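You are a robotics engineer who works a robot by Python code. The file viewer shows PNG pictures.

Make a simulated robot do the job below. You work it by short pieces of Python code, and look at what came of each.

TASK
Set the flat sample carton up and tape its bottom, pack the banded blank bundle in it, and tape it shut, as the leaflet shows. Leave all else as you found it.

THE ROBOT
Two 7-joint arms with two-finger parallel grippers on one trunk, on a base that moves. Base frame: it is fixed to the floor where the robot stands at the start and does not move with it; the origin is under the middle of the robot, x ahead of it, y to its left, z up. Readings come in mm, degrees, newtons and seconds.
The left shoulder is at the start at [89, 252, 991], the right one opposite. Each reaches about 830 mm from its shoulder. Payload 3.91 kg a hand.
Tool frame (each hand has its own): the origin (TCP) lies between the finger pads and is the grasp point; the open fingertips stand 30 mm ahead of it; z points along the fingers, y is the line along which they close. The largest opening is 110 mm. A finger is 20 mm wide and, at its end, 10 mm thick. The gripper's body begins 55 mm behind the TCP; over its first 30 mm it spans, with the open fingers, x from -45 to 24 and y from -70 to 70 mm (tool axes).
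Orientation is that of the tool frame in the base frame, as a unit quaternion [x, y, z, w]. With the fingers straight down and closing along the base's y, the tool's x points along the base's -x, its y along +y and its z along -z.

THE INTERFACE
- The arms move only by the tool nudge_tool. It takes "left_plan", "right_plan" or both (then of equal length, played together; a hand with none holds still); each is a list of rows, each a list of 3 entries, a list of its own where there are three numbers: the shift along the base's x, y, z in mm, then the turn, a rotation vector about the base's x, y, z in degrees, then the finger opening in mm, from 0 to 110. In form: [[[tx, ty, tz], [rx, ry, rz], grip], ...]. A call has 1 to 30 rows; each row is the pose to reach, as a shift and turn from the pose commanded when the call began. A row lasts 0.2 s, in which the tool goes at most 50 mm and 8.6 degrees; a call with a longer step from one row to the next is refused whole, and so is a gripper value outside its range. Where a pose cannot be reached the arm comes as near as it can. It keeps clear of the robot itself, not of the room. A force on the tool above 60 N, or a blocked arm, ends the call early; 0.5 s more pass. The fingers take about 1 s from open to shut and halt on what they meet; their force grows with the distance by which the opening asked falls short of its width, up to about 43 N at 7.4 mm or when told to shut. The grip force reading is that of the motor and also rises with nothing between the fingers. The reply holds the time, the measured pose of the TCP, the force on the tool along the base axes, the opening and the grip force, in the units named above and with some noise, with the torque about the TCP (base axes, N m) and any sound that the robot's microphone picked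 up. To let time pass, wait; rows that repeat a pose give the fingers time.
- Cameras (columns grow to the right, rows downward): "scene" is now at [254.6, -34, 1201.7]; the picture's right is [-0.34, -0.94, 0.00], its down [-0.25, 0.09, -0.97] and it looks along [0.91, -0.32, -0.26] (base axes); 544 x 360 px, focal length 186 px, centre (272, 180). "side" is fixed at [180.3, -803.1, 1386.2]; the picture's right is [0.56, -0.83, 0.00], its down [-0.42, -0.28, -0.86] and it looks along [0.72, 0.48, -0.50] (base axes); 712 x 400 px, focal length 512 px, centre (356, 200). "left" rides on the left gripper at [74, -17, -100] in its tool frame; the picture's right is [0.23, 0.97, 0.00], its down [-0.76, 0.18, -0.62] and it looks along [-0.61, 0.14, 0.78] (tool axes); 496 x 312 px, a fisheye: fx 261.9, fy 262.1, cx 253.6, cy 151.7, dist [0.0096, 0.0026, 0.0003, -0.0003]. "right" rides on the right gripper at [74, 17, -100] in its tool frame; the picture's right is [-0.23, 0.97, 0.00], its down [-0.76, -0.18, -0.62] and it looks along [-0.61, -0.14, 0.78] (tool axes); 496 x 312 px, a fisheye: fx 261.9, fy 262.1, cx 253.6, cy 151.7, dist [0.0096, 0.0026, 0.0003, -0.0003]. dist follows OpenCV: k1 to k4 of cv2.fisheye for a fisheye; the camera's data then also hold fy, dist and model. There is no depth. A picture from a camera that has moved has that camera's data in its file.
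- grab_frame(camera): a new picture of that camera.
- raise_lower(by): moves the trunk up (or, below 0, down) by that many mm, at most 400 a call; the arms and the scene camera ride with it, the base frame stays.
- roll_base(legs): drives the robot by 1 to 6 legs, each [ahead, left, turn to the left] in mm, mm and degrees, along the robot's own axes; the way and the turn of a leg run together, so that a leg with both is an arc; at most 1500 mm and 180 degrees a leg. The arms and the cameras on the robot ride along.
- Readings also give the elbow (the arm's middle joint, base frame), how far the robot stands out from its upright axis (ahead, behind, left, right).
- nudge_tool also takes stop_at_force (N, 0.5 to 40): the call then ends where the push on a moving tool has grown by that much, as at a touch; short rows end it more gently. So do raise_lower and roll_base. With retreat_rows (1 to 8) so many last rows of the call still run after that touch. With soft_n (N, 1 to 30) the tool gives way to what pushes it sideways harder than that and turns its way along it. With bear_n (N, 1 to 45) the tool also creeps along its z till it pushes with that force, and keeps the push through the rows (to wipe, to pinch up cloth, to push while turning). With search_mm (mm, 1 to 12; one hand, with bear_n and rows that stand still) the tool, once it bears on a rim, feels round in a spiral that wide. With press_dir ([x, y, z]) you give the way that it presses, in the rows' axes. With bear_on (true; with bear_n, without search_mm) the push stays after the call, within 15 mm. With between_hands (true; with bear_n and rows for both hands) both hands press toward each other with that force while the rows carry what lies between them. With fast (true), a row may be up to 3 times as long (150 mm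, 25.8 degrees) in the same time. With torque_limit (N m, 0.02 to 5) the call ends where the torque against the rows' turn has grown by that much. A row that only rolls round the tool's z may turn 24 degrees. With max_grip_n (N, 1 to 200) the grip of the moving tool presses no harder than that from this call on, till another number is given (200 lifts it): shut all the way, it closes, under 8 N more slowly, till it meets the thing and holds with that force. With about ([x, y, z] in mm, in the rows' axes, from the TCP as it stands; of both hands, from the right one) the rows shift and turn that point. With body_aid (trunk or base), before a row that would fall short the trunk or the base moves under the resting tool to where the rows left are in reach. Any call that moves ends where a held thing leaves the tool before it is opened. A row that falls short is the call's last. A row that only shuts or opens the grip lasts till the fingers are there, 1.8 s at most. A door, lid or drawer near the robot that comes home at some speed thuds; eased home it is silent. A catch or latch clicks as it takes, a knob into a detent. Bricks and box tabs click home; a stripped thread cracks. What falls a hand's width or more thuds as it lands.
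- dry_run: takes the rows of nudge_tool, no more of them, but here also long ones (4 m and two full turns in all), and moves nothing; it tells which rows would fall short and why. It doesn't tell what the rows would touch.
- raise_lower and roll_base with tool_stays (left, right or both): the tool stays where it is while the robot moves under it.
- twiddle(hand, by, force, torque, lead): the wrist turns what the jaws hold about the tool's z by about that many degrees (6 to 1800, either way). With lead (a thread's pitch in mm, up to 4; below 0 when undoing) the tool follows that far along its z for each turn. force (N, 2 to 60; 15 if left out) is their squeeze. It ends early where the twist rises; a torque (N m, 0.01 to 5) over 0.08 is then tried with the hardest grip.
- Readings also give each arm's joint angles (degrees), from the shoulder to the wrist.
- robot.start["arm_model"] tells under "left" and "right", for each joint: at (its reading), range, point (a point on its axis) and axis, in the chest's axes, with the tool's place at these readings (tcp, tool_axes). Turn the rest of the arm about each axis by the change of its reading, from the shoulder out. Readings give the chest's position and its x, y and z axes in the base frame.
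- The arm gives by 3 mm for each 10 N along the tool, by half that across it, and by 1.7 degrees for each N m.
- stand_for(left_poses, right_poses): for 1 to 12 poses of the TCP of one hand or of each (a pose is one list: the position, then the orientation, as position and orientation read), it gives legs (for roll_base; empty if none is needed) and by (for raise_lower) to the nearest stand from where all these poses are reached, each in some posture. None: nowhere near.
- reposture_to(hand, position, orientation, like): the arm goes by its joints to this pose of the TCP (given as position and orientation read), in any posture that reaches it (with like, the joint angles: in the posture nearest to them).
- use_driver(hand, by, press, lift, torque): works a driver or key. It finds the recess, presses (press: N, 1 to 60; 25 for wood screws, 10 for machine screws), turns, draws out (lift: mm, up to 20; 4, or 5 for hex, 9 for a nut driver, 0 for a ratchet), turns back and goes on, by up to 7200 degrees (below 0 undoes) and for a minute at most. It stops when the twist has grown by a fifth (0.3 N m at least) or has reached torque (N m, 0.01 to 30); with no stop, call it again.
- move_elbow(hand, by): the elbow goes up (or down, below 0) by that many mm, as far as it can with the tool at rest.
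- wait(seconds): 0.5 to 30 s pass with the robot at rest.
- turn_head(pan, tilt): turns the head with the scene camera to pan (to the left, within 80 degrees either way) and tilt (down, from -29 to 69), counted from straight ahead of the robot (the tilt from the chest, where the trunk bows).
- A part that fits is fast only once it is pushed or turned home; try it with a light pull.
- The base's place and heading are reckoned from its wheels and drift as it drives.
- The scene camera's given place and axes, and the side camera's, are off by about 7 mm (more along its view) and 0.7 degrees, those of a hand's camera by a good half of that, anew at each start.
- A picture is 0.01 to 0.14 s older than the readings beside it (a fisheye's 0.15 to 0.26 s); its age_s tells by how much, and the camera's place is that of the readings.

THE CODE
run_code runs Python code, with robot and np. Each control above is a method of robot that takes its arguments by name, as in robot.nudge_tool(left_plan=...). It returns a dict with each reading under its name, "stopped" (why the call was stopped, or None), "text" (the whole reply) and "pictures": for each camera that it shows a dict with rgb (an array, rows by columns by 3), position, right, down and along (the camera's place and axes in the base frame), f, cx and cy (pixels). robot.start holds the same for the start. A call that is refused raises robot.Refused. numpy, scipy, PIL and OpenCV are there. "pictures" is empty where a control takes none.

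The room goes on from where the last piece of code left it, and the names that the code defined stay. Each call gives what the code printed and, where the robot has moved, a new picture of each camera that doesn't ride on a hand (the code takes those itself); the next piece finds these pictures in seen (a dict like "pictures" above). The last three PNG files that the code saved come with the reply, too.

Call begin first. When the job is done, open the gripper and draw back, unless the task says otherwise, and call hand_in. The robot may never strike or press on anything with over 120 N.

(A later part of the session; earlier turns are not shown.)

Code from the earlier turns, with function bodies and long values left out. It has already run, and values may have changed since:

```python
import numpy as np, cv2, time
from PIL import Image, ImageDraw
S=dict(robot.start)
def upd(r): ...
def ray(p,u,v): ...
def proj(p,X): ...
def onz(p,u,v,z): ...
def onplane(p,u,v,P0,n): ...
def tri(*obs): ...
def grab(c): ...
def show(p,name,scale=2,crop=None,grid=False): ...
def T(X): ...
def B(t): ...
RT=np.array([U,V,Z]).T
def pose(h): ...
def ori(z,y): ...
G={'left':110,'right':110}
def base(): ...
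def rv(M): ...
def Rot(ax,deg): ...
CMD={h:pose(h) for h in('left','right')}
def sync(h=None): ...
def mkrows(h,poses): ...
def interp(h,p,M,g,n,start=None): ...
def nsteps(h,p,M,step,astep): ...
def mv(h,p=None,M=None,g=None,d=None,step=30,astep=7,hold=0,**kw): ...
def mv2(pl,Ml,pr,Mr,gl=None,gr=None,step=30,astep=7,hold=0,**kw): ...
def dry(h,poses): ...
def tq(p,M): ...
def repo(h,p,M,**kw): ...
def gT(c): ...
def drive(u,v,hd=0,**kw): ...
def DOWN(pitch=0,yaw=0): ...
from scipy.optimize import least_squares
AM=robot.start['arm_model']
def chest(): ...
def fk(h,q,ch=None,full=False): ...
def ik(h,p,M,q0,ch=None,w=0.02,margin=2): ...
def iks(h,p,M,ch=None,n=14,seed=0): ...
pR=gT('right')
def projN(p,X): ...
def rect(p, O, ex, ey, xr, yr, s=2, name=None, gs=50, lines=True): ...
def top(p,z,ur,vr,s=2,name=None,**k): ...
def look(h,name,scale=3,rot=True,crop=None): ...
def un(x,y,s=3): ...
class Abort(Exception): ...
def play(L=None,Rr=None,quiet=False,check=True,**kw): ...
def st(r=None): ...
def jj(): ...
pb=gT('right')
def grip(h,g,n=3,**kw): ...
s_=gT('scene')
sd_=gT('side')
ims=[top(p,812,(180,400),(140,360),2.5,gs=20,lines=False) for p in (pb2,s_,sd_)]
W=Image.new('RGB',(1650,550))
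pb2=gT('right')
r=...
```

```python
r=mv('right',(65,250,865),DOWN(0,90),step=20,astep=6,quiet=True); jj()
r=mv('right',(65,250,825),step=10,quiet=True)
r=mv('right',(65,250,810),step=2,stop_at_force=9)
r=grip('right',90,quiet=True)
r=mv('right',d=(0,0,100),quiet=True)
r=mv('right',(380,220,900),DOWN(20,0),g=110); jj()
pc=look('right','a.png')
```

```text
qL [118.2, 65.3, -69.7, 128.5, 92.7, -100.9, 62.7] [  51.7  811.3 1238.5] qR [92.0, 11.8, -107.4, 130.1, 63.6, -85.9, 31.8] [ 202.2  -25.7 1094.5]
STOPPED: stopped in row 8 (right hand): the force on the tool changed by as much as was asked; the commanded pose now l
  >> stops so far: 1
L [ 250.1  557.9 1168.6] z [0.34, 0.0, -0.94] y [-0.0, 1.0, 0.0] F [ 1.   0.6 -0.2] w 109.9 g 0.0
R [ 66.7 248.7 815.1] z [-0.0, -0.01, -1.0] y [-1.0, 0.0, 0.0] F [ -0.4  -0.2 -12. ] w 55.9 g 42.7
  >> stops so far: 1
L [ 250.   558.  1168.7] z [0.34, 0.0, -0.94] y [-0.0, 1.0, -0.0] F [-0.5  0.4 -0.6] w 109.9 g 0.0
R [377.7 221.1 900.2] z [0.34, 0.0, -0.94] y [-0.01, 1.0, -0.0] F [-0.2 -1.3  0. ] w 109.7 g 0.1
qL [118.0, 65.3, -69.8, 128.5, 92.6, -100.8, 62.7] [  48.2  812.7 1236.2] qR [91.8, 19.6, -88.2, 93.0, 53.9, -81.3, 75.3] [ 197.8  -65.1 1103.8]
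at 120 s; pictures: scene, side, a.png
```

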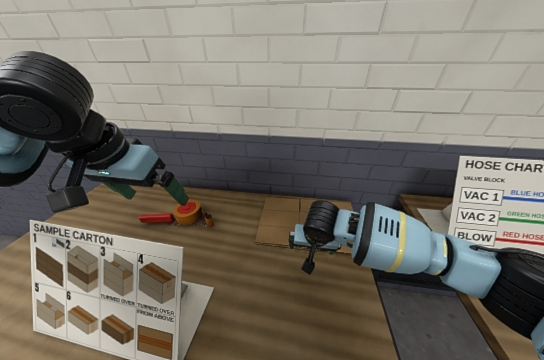

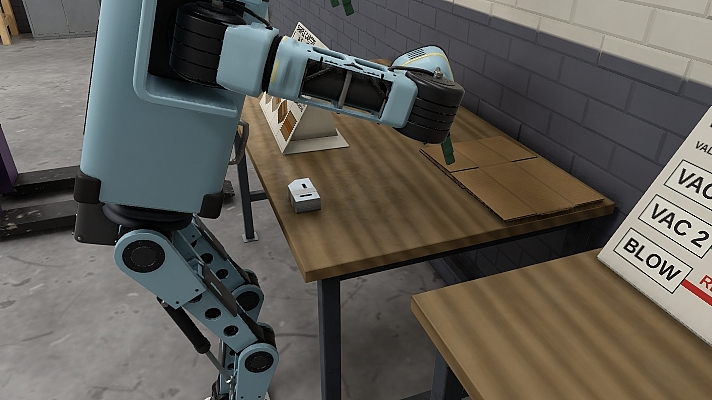

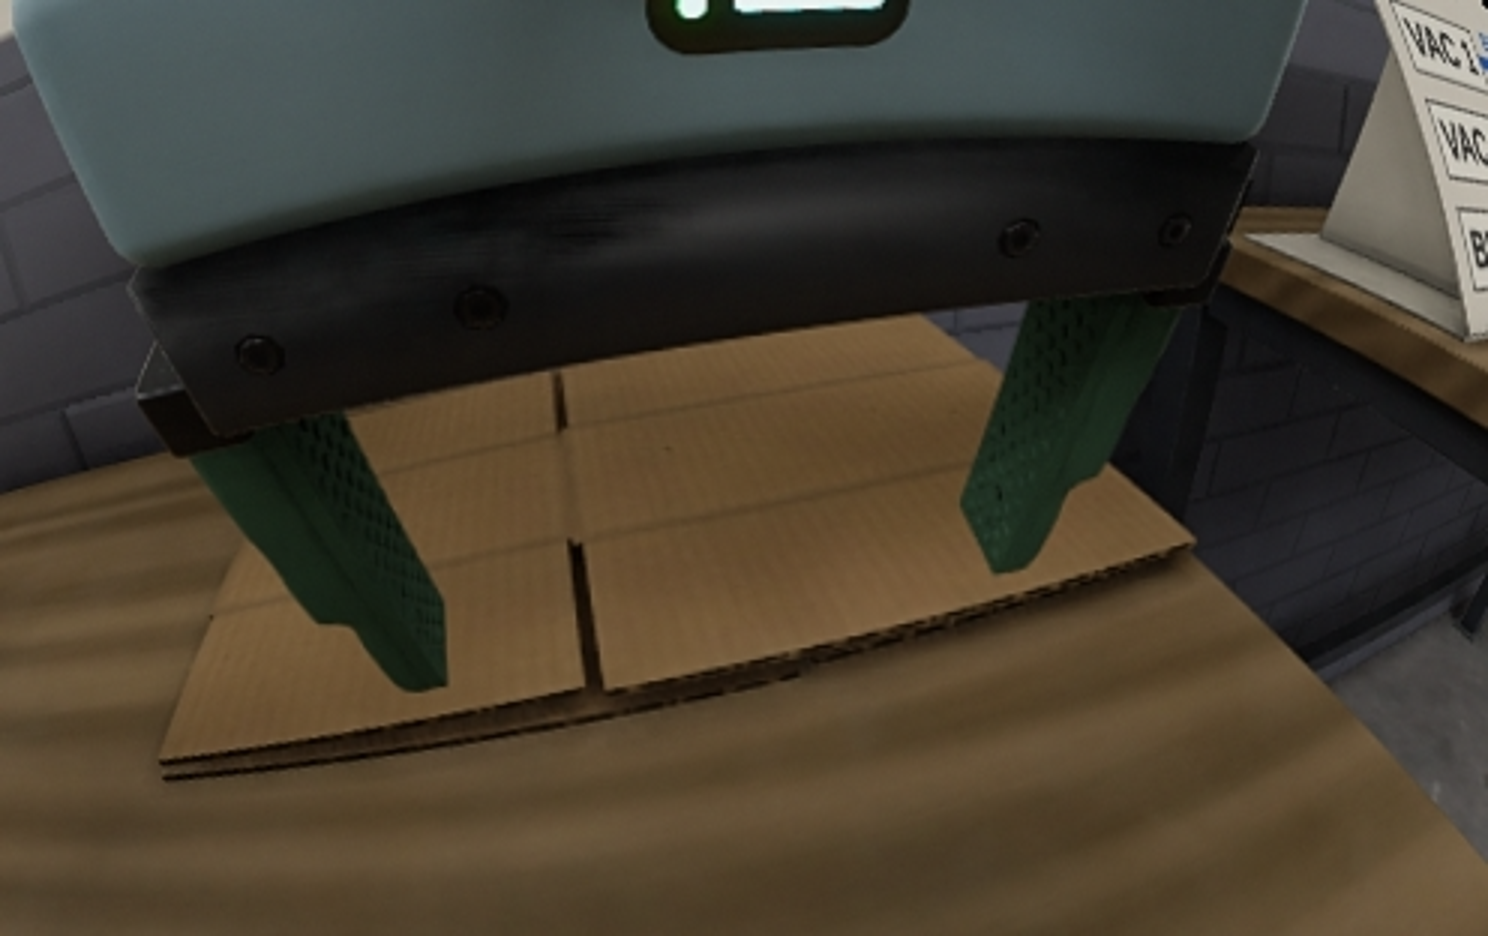

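```python
print('nearL bottom',onz(pc,*un(164,780),780),' slot bottom',onz(pc,*un(800,677),780))
print('top slot',tri((pc,*un(604,688)),(pR,299,60)))
im=rect(pc,(447,0,0),(0,1,0),(0,0,1),(440,0),(830,760),3.5,gs=10,lines=False); im.save('a.png')
def tipgo(h,tip,M,**kw): return mv(h,np.array(tip,float)-30*M[:,2],M,**kw)
def tip(h): p,M=pose(h); return p+30*M[:,2]
M=DOWN(25)
print(dry('right',[(np.array((560,215,790))-30*M[:,2],M)]))
r=tipgo('right',(560,215,830),M,g=0,hold=4,quiet=True)
r=tipgo('right',(560,215,780),M,step=2,stop_at_force=2); print(tip('right'))
```

```text
nearL bottom [446.9 421.8 780. ]  slot bottom [450.3 189.8 780. ]
top slot (array([463.3, 256.6, 780.3]), [2.5, 2.5])
right hand would fall short: row 1 (row 1: the arm is stretched; short by 3.0 mm and 0.0 degrees; the last pose is in reach with the trunk moved by -100.0 mm; with body_aid the robot looks for a place from which the rows are in reach)
Traceback (most recent call last):
  File "code24", line 10, in <module>
    r=tipgo('right',(560,215,780),M,step=2,stop_at_force=2); print(tip('right'))
  File "code24", line 5, in tipgo
    def tipgo(h,tip,M,**kw): return mv(h,np.array(tip,float)-30*M[:,2],M,**kw)
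                                    ~~^^^^^^^^^^^^^^^^^^^^^^^^^^^^^^^^^^^^^^^^
  File "code6", line 41, in mv
    return play(**{('L' if h=='left' else 'Rr'):x},**kw)
  File "code17", line 10, in play
    if 'every row is in reach' not in t: raise Abort(t)
                                         ^^^^^^^^^^^^^^
Abort: right hand would fall short: row 20, 21, 22, 23, 24, 25 (row 20: the arm is stretched; short by 3.0 mm and 0.0 degrees; the last pose is in reach with the trunk moved by -100.0 mm; with body_aid the robot looks for a place from which the rows are in reach)
at 122 s; pictures: scene, side, a.png
```

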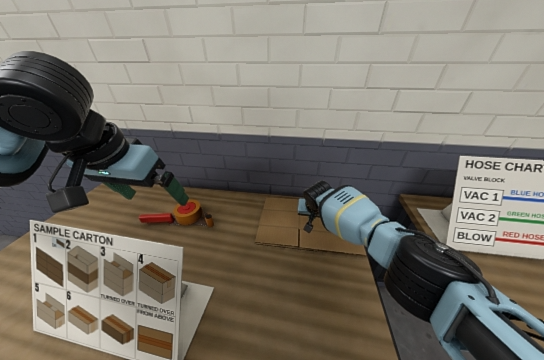

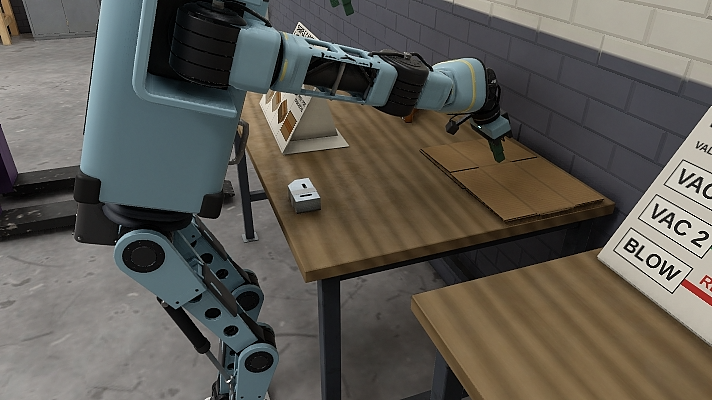

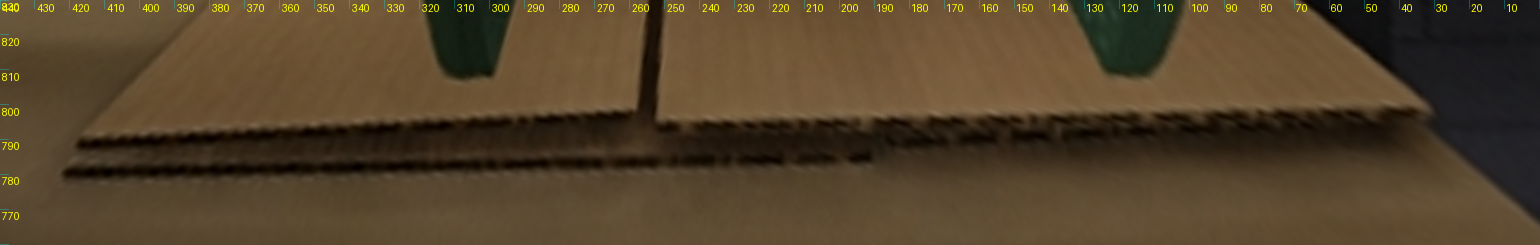

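```python
M=DOWN(32)
r=tipgo('right',(550,222,815),M,quiet=True)
def mf(h,t=0.5):
    r=upd(robot.wait(seconds=t)); k=h+'_mean force'
    return RT.T@np.array(r[k] if k in r else r[h+'_wrist_force'])
for z in (804,800,797,794,791,789):
    r=tipgo('right',(550,222,z),M,step=2,quiet=True)
    f=mf('right'); print(z,tip('right'),np.round(f,2).tolist())
    if f[2]>4: break
```

```text
804 [550.2 222.3 803.2] [-0.0, -0.22, 0.0]
800 [551.3 221.  800.4] [-0.01, 0.3, -0.03]
797 [549.8 220.7 799. ] [-0.56, -0.87, 3.83]
  off right [-0.3 -1.1  4.9] 0.4
794 [549.7 220.8 798.8] [-1.83, -1.64, 10.44]
at 129 s; pictures: scene, side
```

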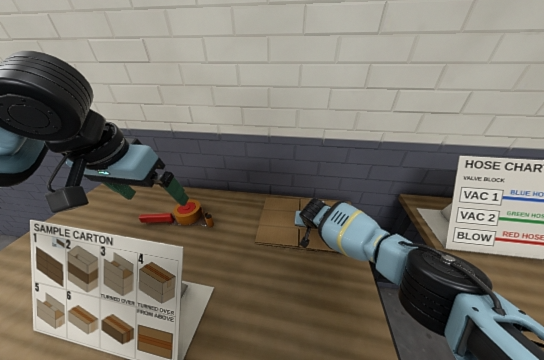

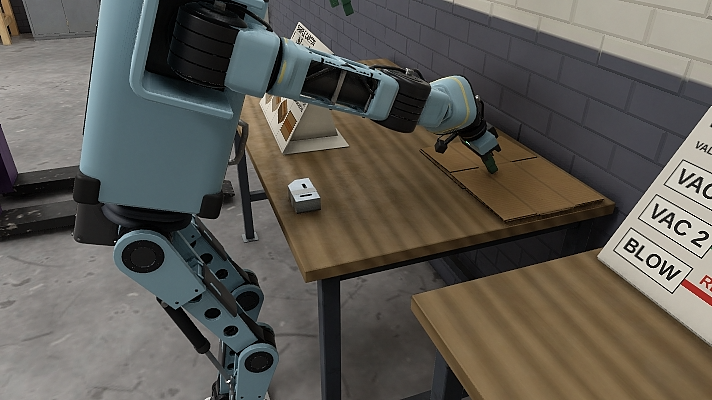

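```python
r=tipgo('right',(550,222,796.5),M,step=2,quiet=True)
r=mv('right',d=(-100,10,0),step=8,hold=2,bear_n=5,press_dir=[0,0,-1]); print(tip('right'))
```

```text
>> left_mean force: [-0.06, 0.1, 0.31]
  >> right_mean force: [1.36, -1.24, 4.33]
  >> stops so far: 1
L [ 251.7  558.4 1169.8] z [0.34, 0.0, -0.94] y [-0.0, 1.0, -0.0] F [ 0.2 -0.3  0.2] w 109.9 g 0.0
R [435.  230.5 823.6] z [0.54, -0.0, -0.84] y [0.0, 1.0, -0.0] F [ 2.7 -1.2  6.1] w 0.1 g 33.0
[451.  230.3 798.3]
at 133 s; pictures: scene, side
```

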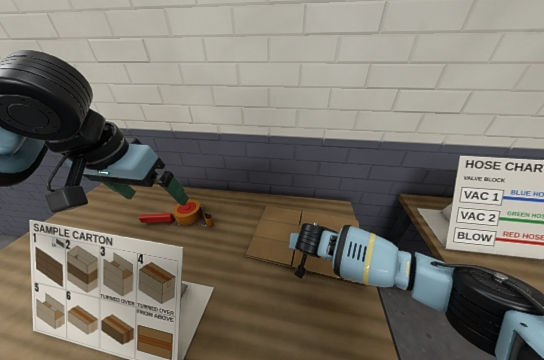

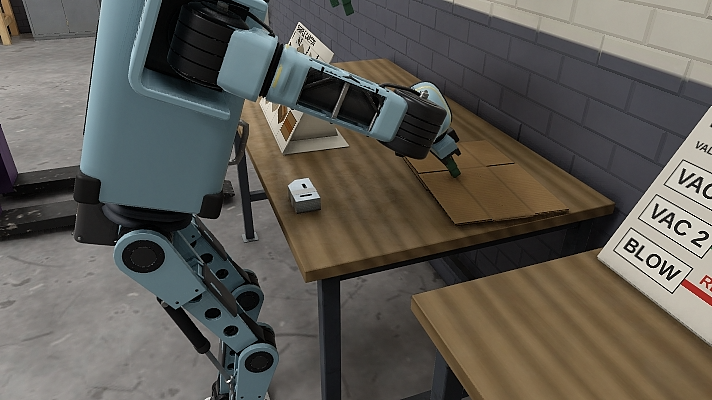

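```python
r=mv('right',d=(0,0,15),quiet=True)
M=DOWN(10)
r=tipgo('right',(440,265,815),M,quiet=True)
r=tipgo('right',(440,265,785),M,step=2,stop_at_force=2,quiet=True); print(tip('right'))
r=mv('right',d=(0,0,-1.5),quiet=True)
r=mv('right',d=(-200,0,0),step=8,hold=2,bear_n=5,press_dir=[0,0,-1]); print(tip('right'))
r=mv('right',d=(0,0,40),quiet=True)
r=mv('right',(200,20,1000),DOWN(0,0),g=110,quiet=True)
upd(robot.turn_head(pan=0,tilt=50))
s_=gT('scene'); top(s_,792,(0,500),(-50,550),1.6,'a.png')
```

```text
off right [-1.8  1.7 -3.2] 0.5
STOPPED stopped in row 12 (right hand): the force on the tool changed by as much as was asked; the commanded pose now lies on the row's line, as far along as the tool got
[440.5 264.6 796.6]
  >> left_mean force: [0.0, 0.22, 0.11]
  >> right_mean force: [1.33, -1.21, 4.62]
  >> stops so far: 1
L [ 251.8  558.3 1169.7] z [0.34, 0.0, -0.94] y [-0.0, 1.0, -0.0] F [ 0.1 -0.   0.3] w 109.9 g 0.0
R [234.7 263.6 824.5] z [0.18, 0.0, -0.98] y [0.01, 1.0, 0.0] F [ 1.1 -0.1  5.3] w 0.1 g 33.3
[240.2 263.7 795. ]
at 148 s; pictures: scene, side, a.png
```

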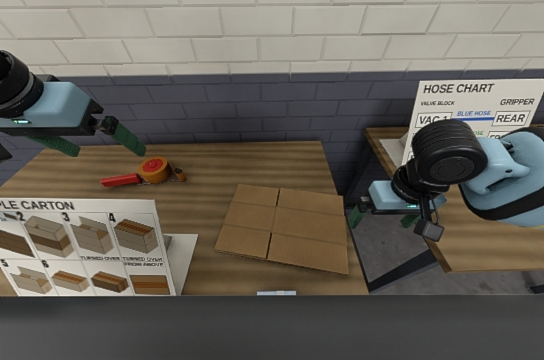

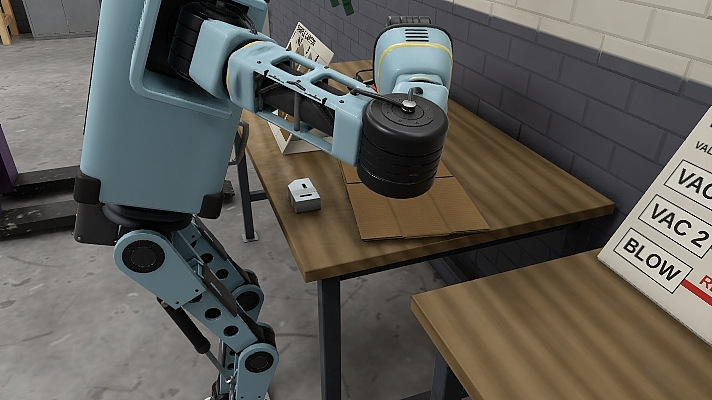

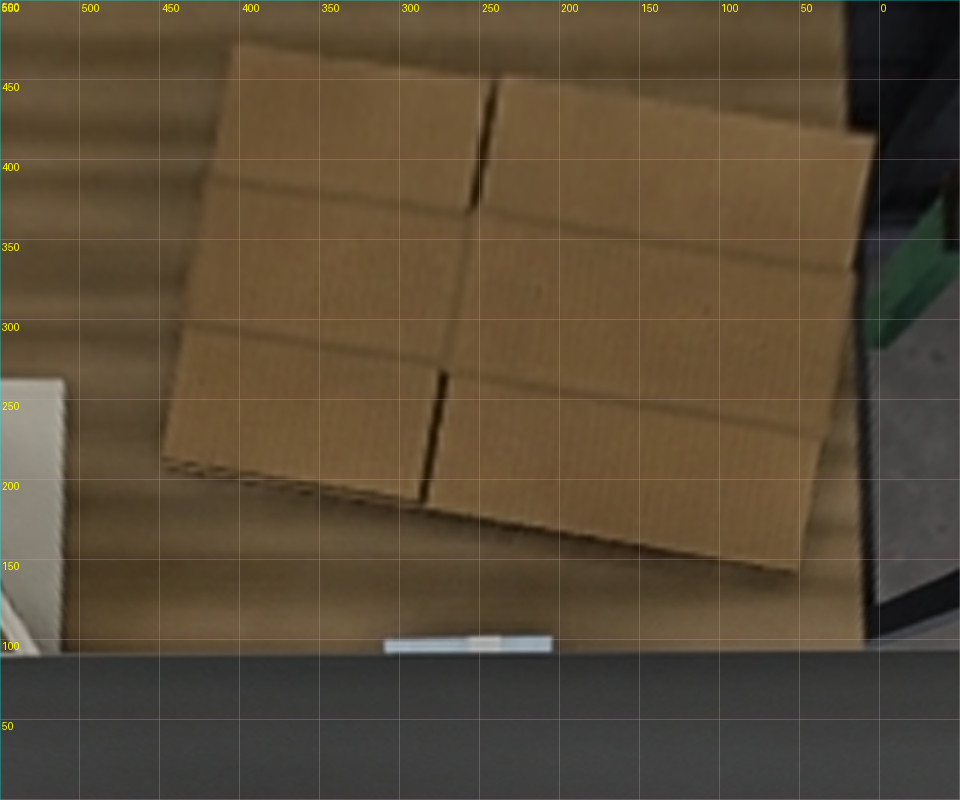

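```python
r=mv('right',(65,235,900),DOWN(0,90),g=90,quiet=True,hold=2)
pb2=gT('right'); top(pb2,812,(0,140),(170,340),2.5,'a.png',gs=20,lines=False)
for P in [(490,90,816),(490,150,816),(490,90,880)]:
    for pit in (0,):
        print(P,dry('right',[(P,DOWN(pit,90))]))
```

```text
(490, 90, 816) every row is in reach
(490, 150, 816) every row is in reach
(490, 90, 880) every row is in reach
at 151 s; pictures: scene, side, a.png
```

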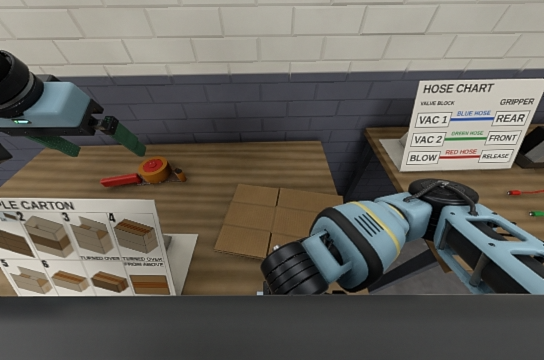

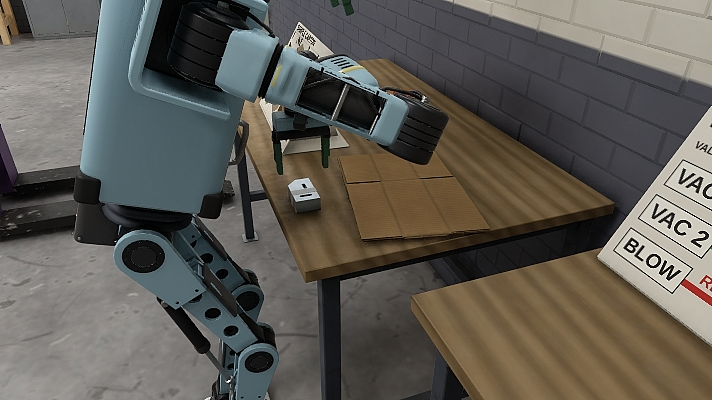

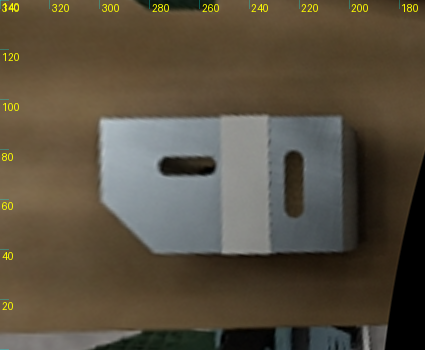

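```python
r=mv('right',(66,248,860),quiet=True)
r=mv('right',(66,248,816),step=10,stop_at_force=6,quiet=True)
if r['stopped']: raise Abort('stop')
r=grip('right',0,quiet=True); print(S['right_width'])
r=mv('right',d=(0,0,70),step=15,quiet=True)
r=mv('right',(495,85,880),step=25,quiet=True)
r=mv('right',(495,85,825),step=10,quiet=True)
r=mv('right',(495,85,808),step=2,stop_at_force=9)
r=grip('right',76,quiet=True)
r=mv('right',d=(0,0,60),quiet=True)
M=DOWN(0,-10)
r=mv('right',(300,230,900),M,g=110,quiet=True); jj()
```

```text
55.7
STOPPED: stopped in row 8 (right hand): the force on the tool changed by as much as was asked; the commanded pose now l
  >> stops so far: 1
L [ 252.6  557.2 1168.9] z [0.34, 0.0, -0.94] y [-0.0, 1.0, 0.0] F [0.2 0.4 0.1] w 109.9 g 0.1
R [494.1  85.  818.4] z [0.0, -0.0, -1.0] y [-1.0, -0.0, -0.0] F [ -0.3   0.8 -10.2] w 55.7 g 42.6
qL [118.1, 65.3, -69.7, 128.5, 92.7, -100.9, 62.7] [  53.4  812.5 1235.4] qR [85.3, 18.2, -78.8, 95.4, 67.6, -95.2, 83.8] [ 189.5  -60.3 1072.4]
at 170 s; pictures: scene, side
```

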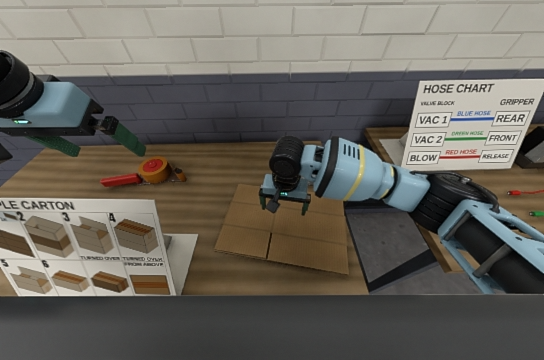

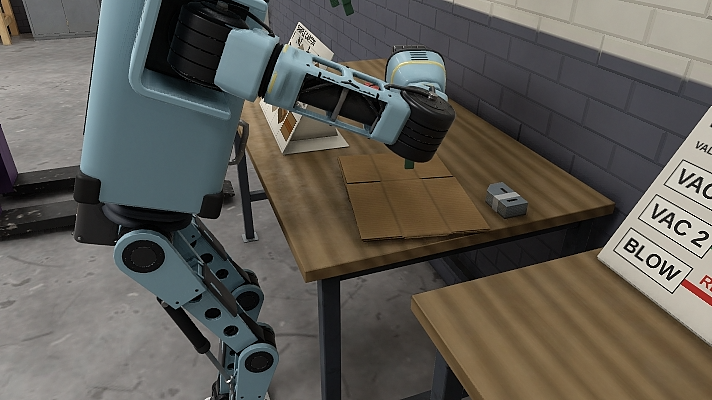

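```python
r=drive(-300,250)
r=mv('right',(300,225,860),DOWN(0,-10.5),g=64,hold=2,quiet=True)
r=mv('right',(300,225,815),step=2,stop_at_force=2,quiet=True); print(tip('right'))
r=mv('right',d=(0,0,-1.5),quiet=True)
p0=CMD['right'][0]
r=mv('right',(75,218,p0[2]),DOWN(0,0),step=8,hold=2,bear_n=7,press_dir=[0,0,-1]); print(tip('right'))
r=mv('right',d=(0,0,40),quiet=True)
r=mv('right',(-40,215,1000),DOWN(-5,0),g=110,quiet=True,hold=1)
pc=gT('right'); top(pc,792,(-100,260),(-30,470),2,'a.png')
```

```text
base [-299.3  249.3   -0.2] None
STOPPED stopped in row 21 (right hand): the force on the tool changed by as much as was asked; the commanded pose now lies on the row's line, as far along as the tool got
[300.1 226.6 794.2]
  >> stops so far: 1
L [ 105.7  539.3 1169.3] z [0.34, 0.0, -0.94] y [-0.0, 1.0, -0.0] F [ 0.3  0.1 -0.3] w 109.9 g 0.0
R [ 75.6 216.2 823.2] z [0.0, 0.0, -1.0] y [-0.0, 1.0, 0.0] F [ 2.6 -3.6  8.4] w 64.4 g 1.2
[ 75.7 216.2 793.2]
at 189 s; pictures: scene, side, a.png
```

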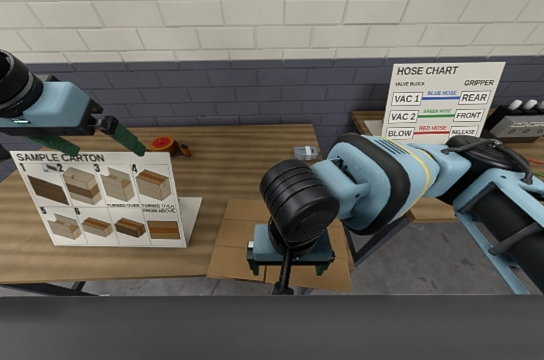

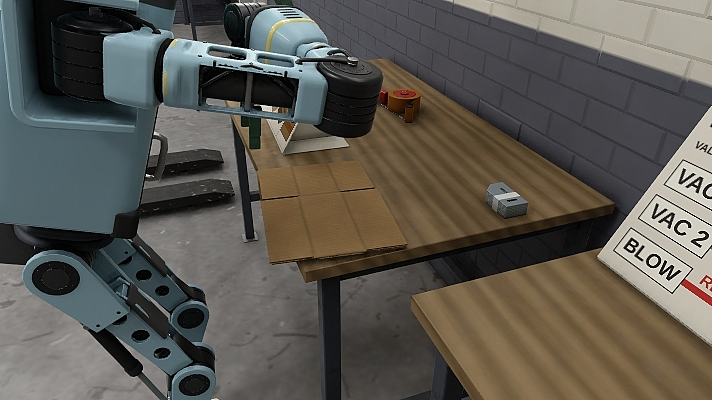

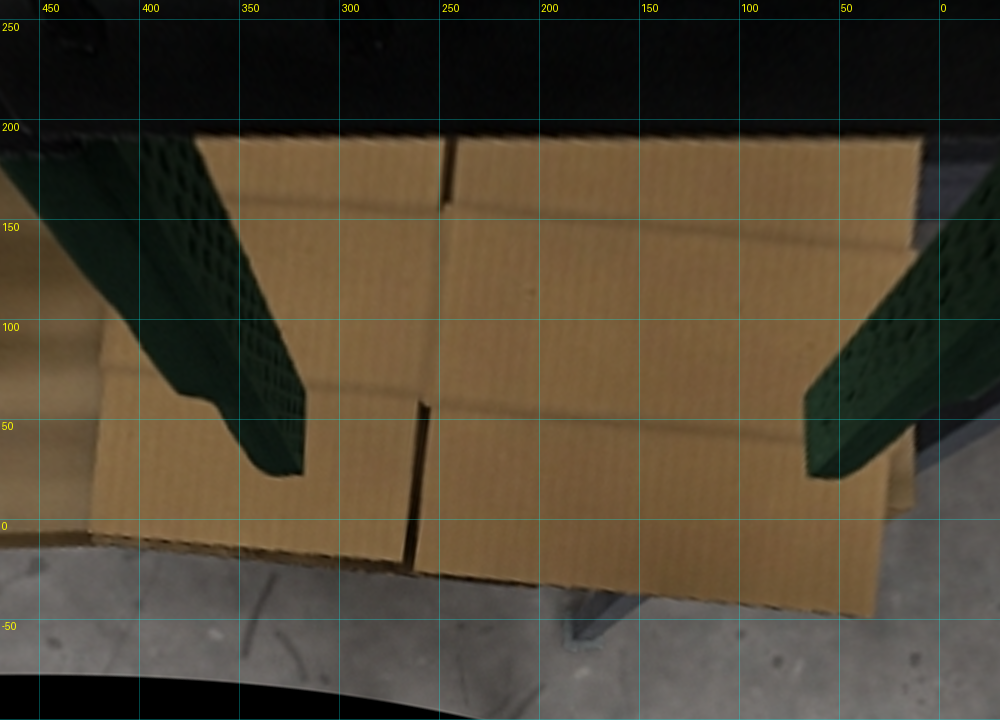

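```python
print(chest(), base())
def chest_at(bu,bv,z,hd=0):
    ah=np.interp(z,[900,1002.5,1141,1207,1265],[85,74,49,27,0]); pt=np.interp(z,[900,1002.5,1141,1207,1265],[41,36.2,27.1,19.5,8])
    Rz=Rot([0,0,1],hd); return np.array([bu,bv,z])+Rz@np.array([ah,0,0]), Rz@Rot([0,1,0],pt)
def ikc(h,p,M,q0,ch,w=0.05,wl=0.03):
    rg=np.array(AM[h]['range']); lo,hi=rg[:,0]+.5,rg[:,1]-.5; q0=np.clip(q0,lo+1e-3,hi-1e-3)
    def f(q):
        P,Mq=fk(h,q,ch); mg=np.minimum(q-lo,hi-q)
        return np.r_[P-p,5*rv(Mq@M.T),w*(q-q0),wl*np.maximum(0,25-mg)*3]
    s=least_squares(f,q0,bounds=(lo,hi),max_nfev=25); e=f(s.x)
    return s.x,np.linalg.norm(e[:3]),np.linalg.norm(e[3:6])/5
def track(h,path,q0,ch,sub=15):
    rg=np.array(AM[h]['range']); q=np.array(q0,float); out=[]; prev=path[0]
    for p,M in path:
        n=max(1,int(np.linalg.norm(rv(M@prev[1].T))/sub),int(np.linalg.norm(np.array(p)-prev[0])/80)); worst=(99,0)
        for pp,MM,_ in interp(h,p,M,0,n,(np.array(prev[0],float),prev[1])):
            q,e,ea=ikc(h,pp,MM,q,ch); mg=np.min(np.minimum(q-rg[:,0],rg[:,1]-q)); worst=(min(worst[0],mg),max(worst[1],e+5*ea))
        out.append((q.copy(),worst,fk(h,q,ch,True)[2][3])); prev=(p,M)
    return out
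def plan(h,path,ch,n=10,verbose=True):
    seen_=[]; res=[]
    for mg,q,el in iks(h,path[0][0],path[0][1],ch,n):
        q=ikc(h,np.array(path[0][0],float),path[0][1],q,ch,w=0.01)[0]
        if any(np.abs(q-s).max()<25 for s in seen_): continue
        seen_.append(q); o=track(h,path,q,ch); res.append((max(x[1][1] for x in o),min(x[1][0] for x in o),o))
    res.sort(key=lambda x:(x[0]>3,-x[1] if x[0]<=3 else x[0]))
    if verbose:
        for e,m,o in res[:verbose if verbose is not True else 1]:
            print(h,'err',round(e,1),'margin',round(m))
            for q,w_,el in o: print('   ',np.round(q).astype(int),np.round(w_),np.round(el))
        if not res: print(h,'no start')
    return res
HL=ori([1,0,0],[0,0,1])
for bu,z in [(-480,1100)]:
    ch=chest_at(bu,230,z)
    plan('left',[((-60,320,800),HL),((20,320,900),HL),((120,320,1040),DOWN(0,-90)),((120,340,1040),DOWN(0,0)),((120,340,1040),DOWN(0,45))],ch,verbose=2)
    plan('right',[((-80,120,790),HL),((20,120,900),HL),((120,120,1040),DOWN(0,-90)),((120,100,1040),DOWN(0,0)),((120,100,1040),DOWN(0,45))],ch,verbose=2)
    plan('right',[((-80,120,790),ori([1,0,0],[0,0,-1])),((20,120,900),ori([1,0,0],[0,0,-1])),((120,120,1040),DOWN(0,90)),((120,100,1040),DOWN(0,179)),((120,100,1040),DOWN(0,225))],ch,verbose=2)
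```

```text
(array([-273.2,  250. , 1206.6]), array([[ 0.9, -0. ,  0.3],
       [ 0. ,  1. ,  0. ],
       [-0.3,  0. ,  0.9]])) (np.float64(-299.51732336403876), np.float64(249.29609504531325), np.float64(-0.20000000000000284))
left err 0.1 margin 1
    [ 40  28 -71 121 -69 -75  -7] [23.  0.] [-342.  615.  790.]
    [ 54  25 -62 126 -49 -76 -22] [18.  0.] [-265.  600.  811.]
    [ 124   13  -70   67   85 -111  -37] [1. 0.] [ -78.  532. 1123.]
    [ 143   17 -104   69  113  -91   49] [11.  0.] [-103.  553. 1210.]
    [ 145   16 -109   69  117  -89   93] [25.  0.] [-107.  549. 1222.]
left err 107.2 margin 1
    [ 13  10 -40 121 -80 -42 -18] [23.  0.] [-482.  521.  767.]
    [ 32   8 -40 126 -52 -53 -42] [18.  0.] [-368.  511.  759.]
    [ 130  -22   55   15  -55 -114  -80] [  1. 107.] [ -97.  377. 1161.]
    [ 130  -22   65   19  -66 -114    5] [ 1. 91.] [ -95.  380. 1158.]
    [ 130  -22   65   19  -66 -114   50] [ 1. 90.] [ -95.  380. 1158.]
right err 108.8 margin 1
    [  3   6 -33 123 -87 -32 166] [6. 0.] [-532.  -43.  781.]
    [ 30   9 -36 128 -49 -50 135] [16.  0.] [-382.  -54.  758.]
    [ 130  -22   64   19  -65 -114   95] [  1. 109.] [ -95.   80. 1158.]
    [ 130  -22   70   24  -72 -114    0] [ 1. 93.] [ -95.   79. 1156.]
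    [ 130  -22   70   24  -72 -114  -45] [ 1. 93.] [ -95.   79. 1156.]
right err 137.4 margin 1
    [  -8  -19  -16  123 -142   -3 -152] [4. 0.] [-575.   92.  825.]
    [  12  -22   -9  127 -163   20 -129] [ 1. 61.] [-469.  110.  789.]
    [128  17 -77  69 -88 107 -38] [  1. 137.] [ -84.  -94. 1141.]
    [ 141   20 -101   70  -71   94 -131] [13.  0.] [-104. -111. 1200.]
    [ 127   21  -76   72  -89  107 -171] [ 1. 11.] [ -88. -113. 1135.]
right err 10.8 margin 1
    [ 36  32 -70 123 -73 -74  -5] [21.  0.] [-365. -174.  795.]
    [ 53  29 -61 128 -47 -74 -21] [16.  0.] [-272. -159.  817.]
    [ 124   16  -70   69   86 -111  -38] [1. 0.] [ -80.  -89. 1122.]
    [ 140   21 -100   70  109  -94 -130] [11.  0.] [-103. -111. 1198.]
    [ 127   21  -76   72   91 -107 -171] [ 1. 11.] [ -88. -113. 1135.]
right err 108.8 margin 1
    [  3   6 -32 123  92  31 166] [6. 0.] [-533.  -41.  782.]
    [ 30   8 -35 128 131  50 135] [16.  0.] [-383.  -53.  758.]
    [130 -22  64  19 115 114  95] [  1. 109.] [ -95.   80. 1158.]
    [130 -22  70  24 108 114   1] [ 1. 93.] [ -95.   79. 1155.]
    [130 -22  70  24 108 114 -45] [ 1. 93.] [ -95.   79. 1155.]
at 189 s; pictures: none, as the robot has not moved
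```

```python
r=mv('right',(0,0,1030),DOWN(10,0),quiet=True)
r=drive(-540,230)
r=upd(robot.raise_lower(by=-90)); sync(); print(chest())
CY=-5.7
ML=Rot([0,0,1],CY)@ori([1,0,0],[0,0,1]); MR=Rot([0,0,1],CY)@ori([1,0,0],[0,0,-1])
ql=ikc('left',np.array((-110,330,850.)),ML,np.array([40,28,-71,121,-69,-75,-7.]),chest()); print(ql)
qr=ikc('right',np.array((-130,120,850.)),MR,np.array([36,32,-70,123,-73,-74,-5.]),chest()); print(qr)
r=mv('left',(-150,450,1000),DOWN(40,0),quiet=True)
r=repo('left',(-110,330,850),ML,like=ql[0].tolist()); jj()
```

```text
Traceback (most recent call last):
  File "code32", line 2, in <module>
    r=mv('right',(0,0,1030),DOWN(10,0),quiet=True)
  File "code6", line 41, in mv
    return play(**{('L' if h=='left' else 'Rr'):x},**kw)
  File "code17", line 10, in play
    if 'every row is in reach' not in t: raise Abort(t)
                                         ^^^^^^^^^^^^^^
Abort: right hand would fall short: row 4, 5, 6, 7, 8 (row 4: joint 4 at its end (1 is at the shoulder); short by 7.0 mm and 1.0 degrees; the last pose is in reach with the trunk moved by 50.0 mm; with body_aid the robot looks for a place from which the rows are in reach)
at 189 s; pictures: scene, side
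```

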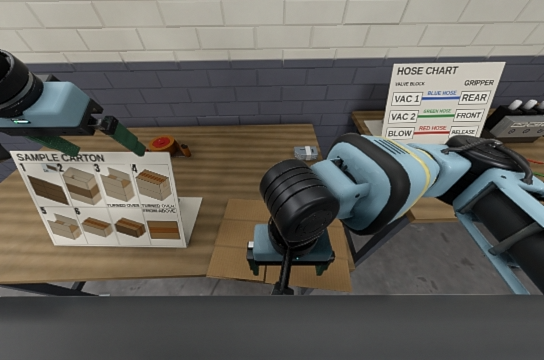

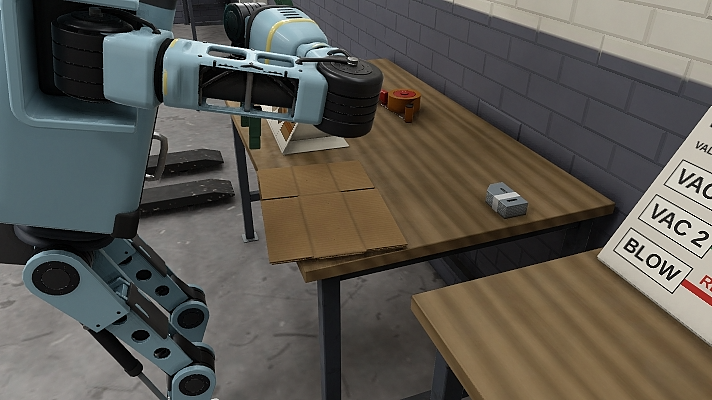

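```python
r=drive(-540,230)
r=upd(robot.raise_lower(by=-90)); sync(); print(chest()[0])
CY=-5.7
ML=Rot([0,0,1],CY)@ori([1,0,0],[0,0,1]); MR=Rot([0,0,1],CY)@ori([1,0,0],[0,0,-1])
ql=ikc('left',np.array((-110,360,850.)),ML,np.array([40,28,-71,121,-69,-75,-7.]),chest()); print(ql)
qr=ikc('right',np.array((-130,80,850.)),MR,np.array([36,32,-70,123,-73,-74,-5.]),chest()); print(qr)
r=mv('right',(-180,50,930),DOWN(20,0),quiet=True)
r=repo('right',(-130,80,850),MR,like=qr[0].tolist())
r=repo('left',(-110,360,850),ML,like=ql[0].tolist()); jj()
```

```text
base [-526.6  229.8    0.3] None
[-474.8  228.  1111.6]
(array([ 42.1,  40.1, -68.7, 132.2, -61.6, -69.6,  -7.7]), np.float64(0.031927952805796286), np.float64(0.004869356094803391))
(array([ 35.2,  35.2, -66. , 132.9, -68.7, -79.7, -11.7]), np.float64(0.03276480397666569), np.float64(0.004643579001053621))
Traceback (most recent call last):
  File "code33", line 8, in <module>
    r=mv('right',(-180,50,930),DOWN(20,0),quiet=True)
  File "code6", line 41, in mv
    return play(**{('L' if h=='left' else 'Rr'):x},**kw)
  File "code17", line 10, in play
    if 'every row is in reach' not in t: raise Abort(t)
                                         ^^^^^^^^^^^^^^
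Abort: right hand would fall short: row 3, 4, 5, 6 (row 3: joint 4 at its end (1 is at the shoulder); short by 4.0 mm and 1.0 degrees; the last pose is in reach with the trunk moved by 100.0 mm; with body_aid the robot looks for a place from which the rows are in reach)
at 193 s; pictures: scene, side
```

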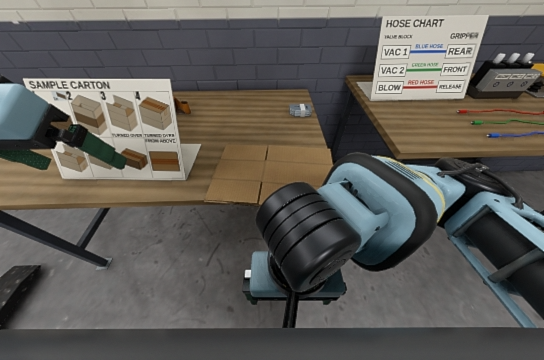

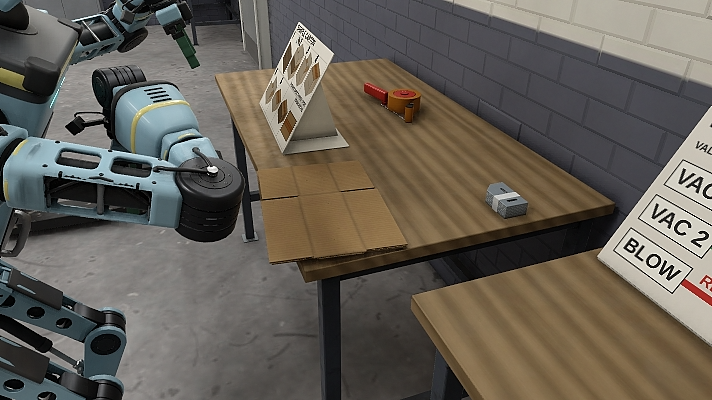

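```python
r=repo('right',(-120,60,930),MR,like=qr[0].tolist())
r=repo('left',(-120,380,930),ML,like=ql[0].tolist()); jj()
r=mv2((-85,320,800),ML,(-130,100,800),MR,gl=30,gr=30,hold=3); jj()
pl=gT('left'); pr=gT('right')
W=Image.new('RGB',(1248,992))
W.paste(Image.fromarray(pl['rgb']).rotate(90,expand=True).resize((624,992),Image.BICUBIC),(0,0))
W.paste(Image.fromarray(pr['rgb']).rotate(-90,expand=True).resize((624,992),Image.BICUBIC),(624,0)); W.save('a.png')
```

```text
Traceback (most recent call last):
  File "code34", line 2, in <module>
    r=repo('right',(-120,60,930),MR,like=qr[0].tolist())
  File "code6", line 52, in repo
    P,Q=tq(p,M); r=upd(robot.reposture_to(hand=h,position=P,orientation=Q,**kw)); sync(h); st(r); return r
                       ~~~~~~~~~~~~~~~~~~^^^^^^^^^^^^^^^^^^^^^^^^^^^^^^^^^^^^^^
Refused: it found no way there; nothing moved
at 193 s; pictures: scene, side
```

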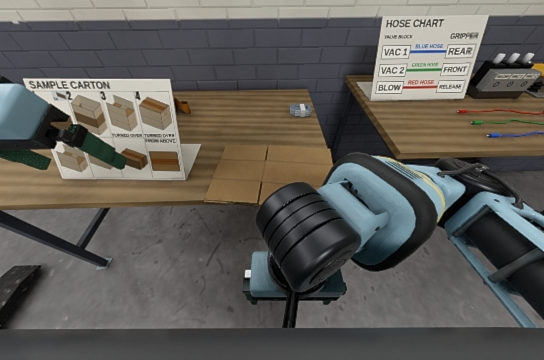

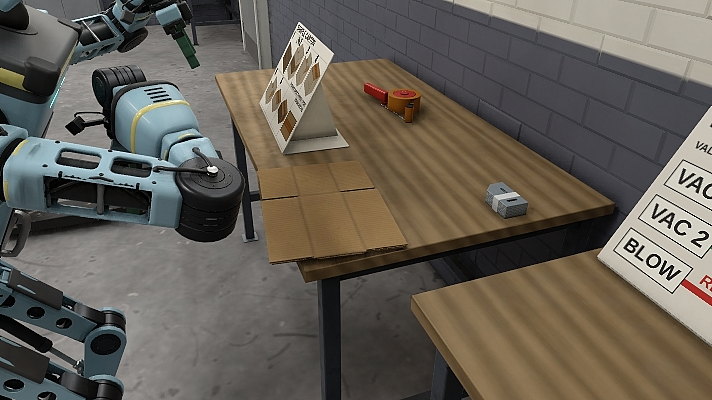

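```python
def path(h,wps,g=None,step=30,astep=7):
    out=[]; cur=CMD[h]
    for w in wps:
        p,M=np.array(w[0],float),w[1]; gg=w[2] if len(w)>2 else (G[h] if g is None else g)
        n=max(1,int(np.ceil(np.linalg.norm(p-cur[0])/step)),int(np.ceil(np.linalg.norm(rv(M@cur[1].T))/astep)))
        out+=interp(h,p,M,gg,n,cur); cur=(p,M)
    return out
def go(h,wps,g=None,step=30,astep=7,hold=0,**kw):
    x=path(h,wps,g,step,astep); x+=[x[-1]]*hold
    return play(**{('L' if h=='left' else 'Rr'):x},**kw)
r=go('right',[((-80,120,920),DOWN(0,60)),((-30,80,900),Rot([0,1,0],-45)@DOWN(0,90)),((-50,80,890),MR)],g=30); jj()
r=go('left',[((-40,400,950),DOWN(20,-60)),((-30,360,900),Rot([0,1,0],-45)@DOWN(0,-90)),((-50,350,890),ML)],g=30); jj()
```

```text
>> stops so far: 1
L [-125.5  519.9 1078.6] z [0.34, -0.0, -0.94] y [-0.01, 1.0, -0.0] F [-0.8 -0.7  0.9] w 109.9 g 0.0
R [-50.5  81.2 891.1] z [1.0, -0.1, 0.0] y [0.01, 0.0, -1.0] F [ 0.2 -0.5  0.5] w 29.7 g 0.1
qL [107.5, 60.4, -41.6, 132.5, 92.2, -114.8, 66.3] [-279.9  761.2 1088.1] qR [96.4, 35.4, -113.0, 129.5, -34.4, -108.3, 14.4] [-195.8 -194.5  980.2]
  >> stops so far: 1
L [-50.5 347.3 888.9] z [0.99, -0.1, -0.0] y [0.0, -0.0, 1.0] F [ 0.6  0.5 -0.4] w 30.6 g 0.0
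R [-50.2  81.2 891.4] z [1.0, -0.1, 0.0] y [0.0, 0.0, -1.0] F [-0.5  0.   0.6] w 29.7 g 0.2
qL [86.8, 39.4, -102.4, 129.8, -41.1, -89.7, 7.3] [-227.2  671.3  945.2] qR [96.6, 35.5, -112.8, 129.7, -34.1, -108.3, 14.3] [-195.8 -194.5  980.2]
at 203 s; pictures: scene, side
```

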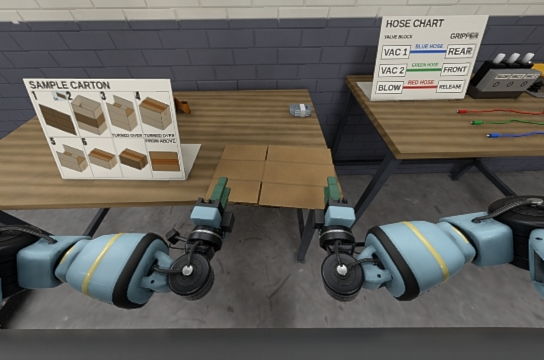

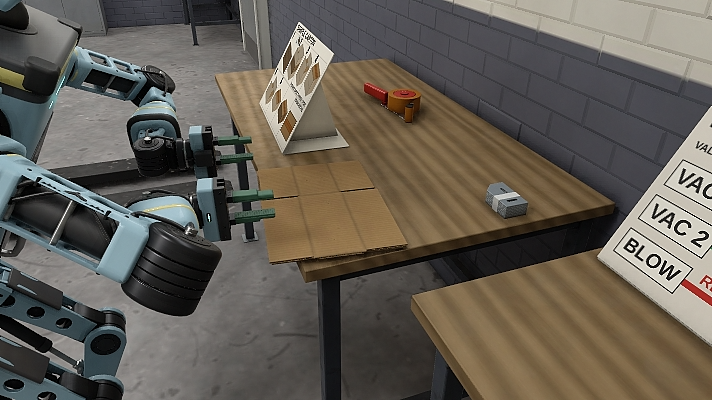

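```python
r=mv2((-85,310,850),ML,(-115,100,850),MR,quiet=True)
r=mv2((-85,300,810),ML,(-115,100,790),MR,hold=2); jj()
def both(name,rl=90,rr=-90,sc=2):
    pl=gT('left'); pr=gT('right')
    a_=Image.fromarray(pl['rgb']).rotate(rl,expand=True); b_=Image.fromarray(pr['rgb']).rotate(rr,expand=True)
    W=Image.new('RGB',(a_.width+b_.width,max(a_.height,b_.height))); W.paste(a_,(0,0)); W.paste(b_,(a_.width,0))
    W.resize((int(W.width*sc),int(W.height*sc)),Image.BICUBIC).save(name); return pl,pr
pl,pr=both('a.png',-90,90)
```

```text
>> left_mean force: [0.28, -0.22, -0.1]
  >> right_mean force: [-0.24, -0.01, -0.35]
  >> stops so far: 1
L [-85.2 301.  809.8] z [0.99, -0.1, -0.0] y [0.0, -0.0, 1.0] F [ 0.5  0.9 -0.2] w 30.6 g 0.2
R [-114.6  102.4  790.8] z [1.0, -0.1, 0.0] y [0.0, 0.0, -1.0] F [-0.2  0.3 -0.5] w 29.7 g 0.0
qL [78.4, 28.5, -108.1, 118.1, -50.0, -94.8, 11.3] [-235.9  616.4  894.5] qR [62.6, 33.7, -97.7, 119.3, -60.2, -99.3, 7.4] [-297.1 -184.4  855. ]
at 206 s; pictures: scene, side, a.png
```

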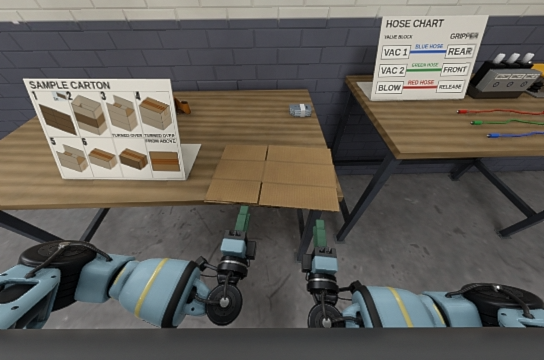

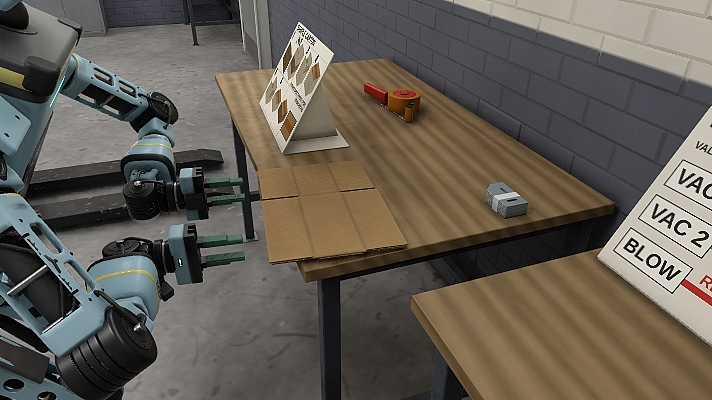

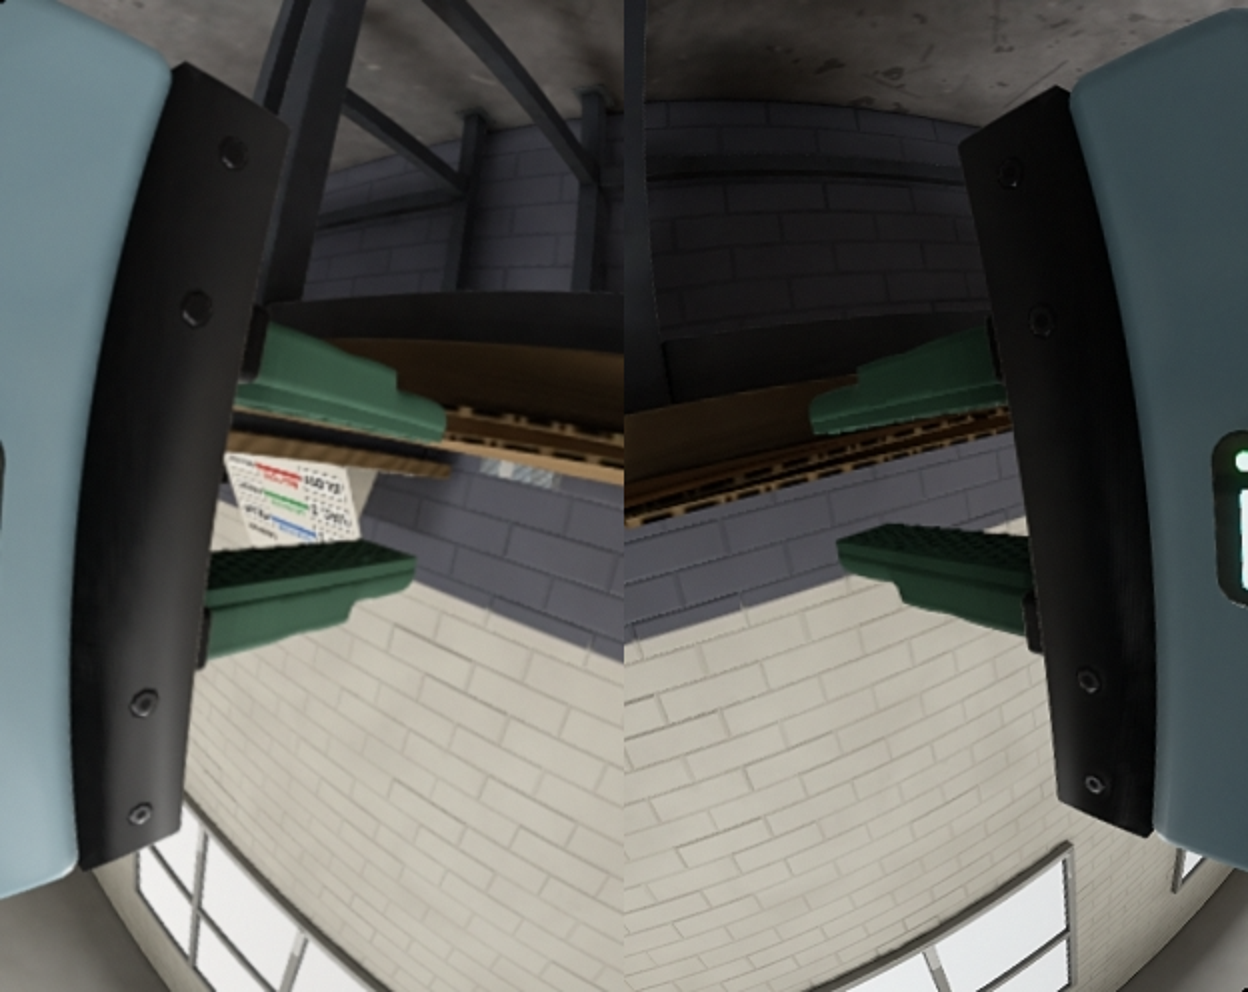

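```python
ev=np.array([np.sin(np.radians(6)),np.cos(np.radians(6)),0]); eu=np.array([ev[1],-ev[0],0])
O=np.array([-52.5,0,0])
r=mv2((-85,230,812),ML,(-115,30,812),MR,hold=2,quiet=True)
pl2=gT('left'); pr2=gT('right')
W=Image.new('RGB',(1600,4*200))
for i,p in enumerate((pl,pr,pl2,pr2)): W.paste(rect(p,O,ev,(0,0,1),(430,30),(815,765),4,gs=10,lines=False),(0,200*i))
W.save('a.png')
```

```text
at 207 s; pictures: scene, side, a.png
```

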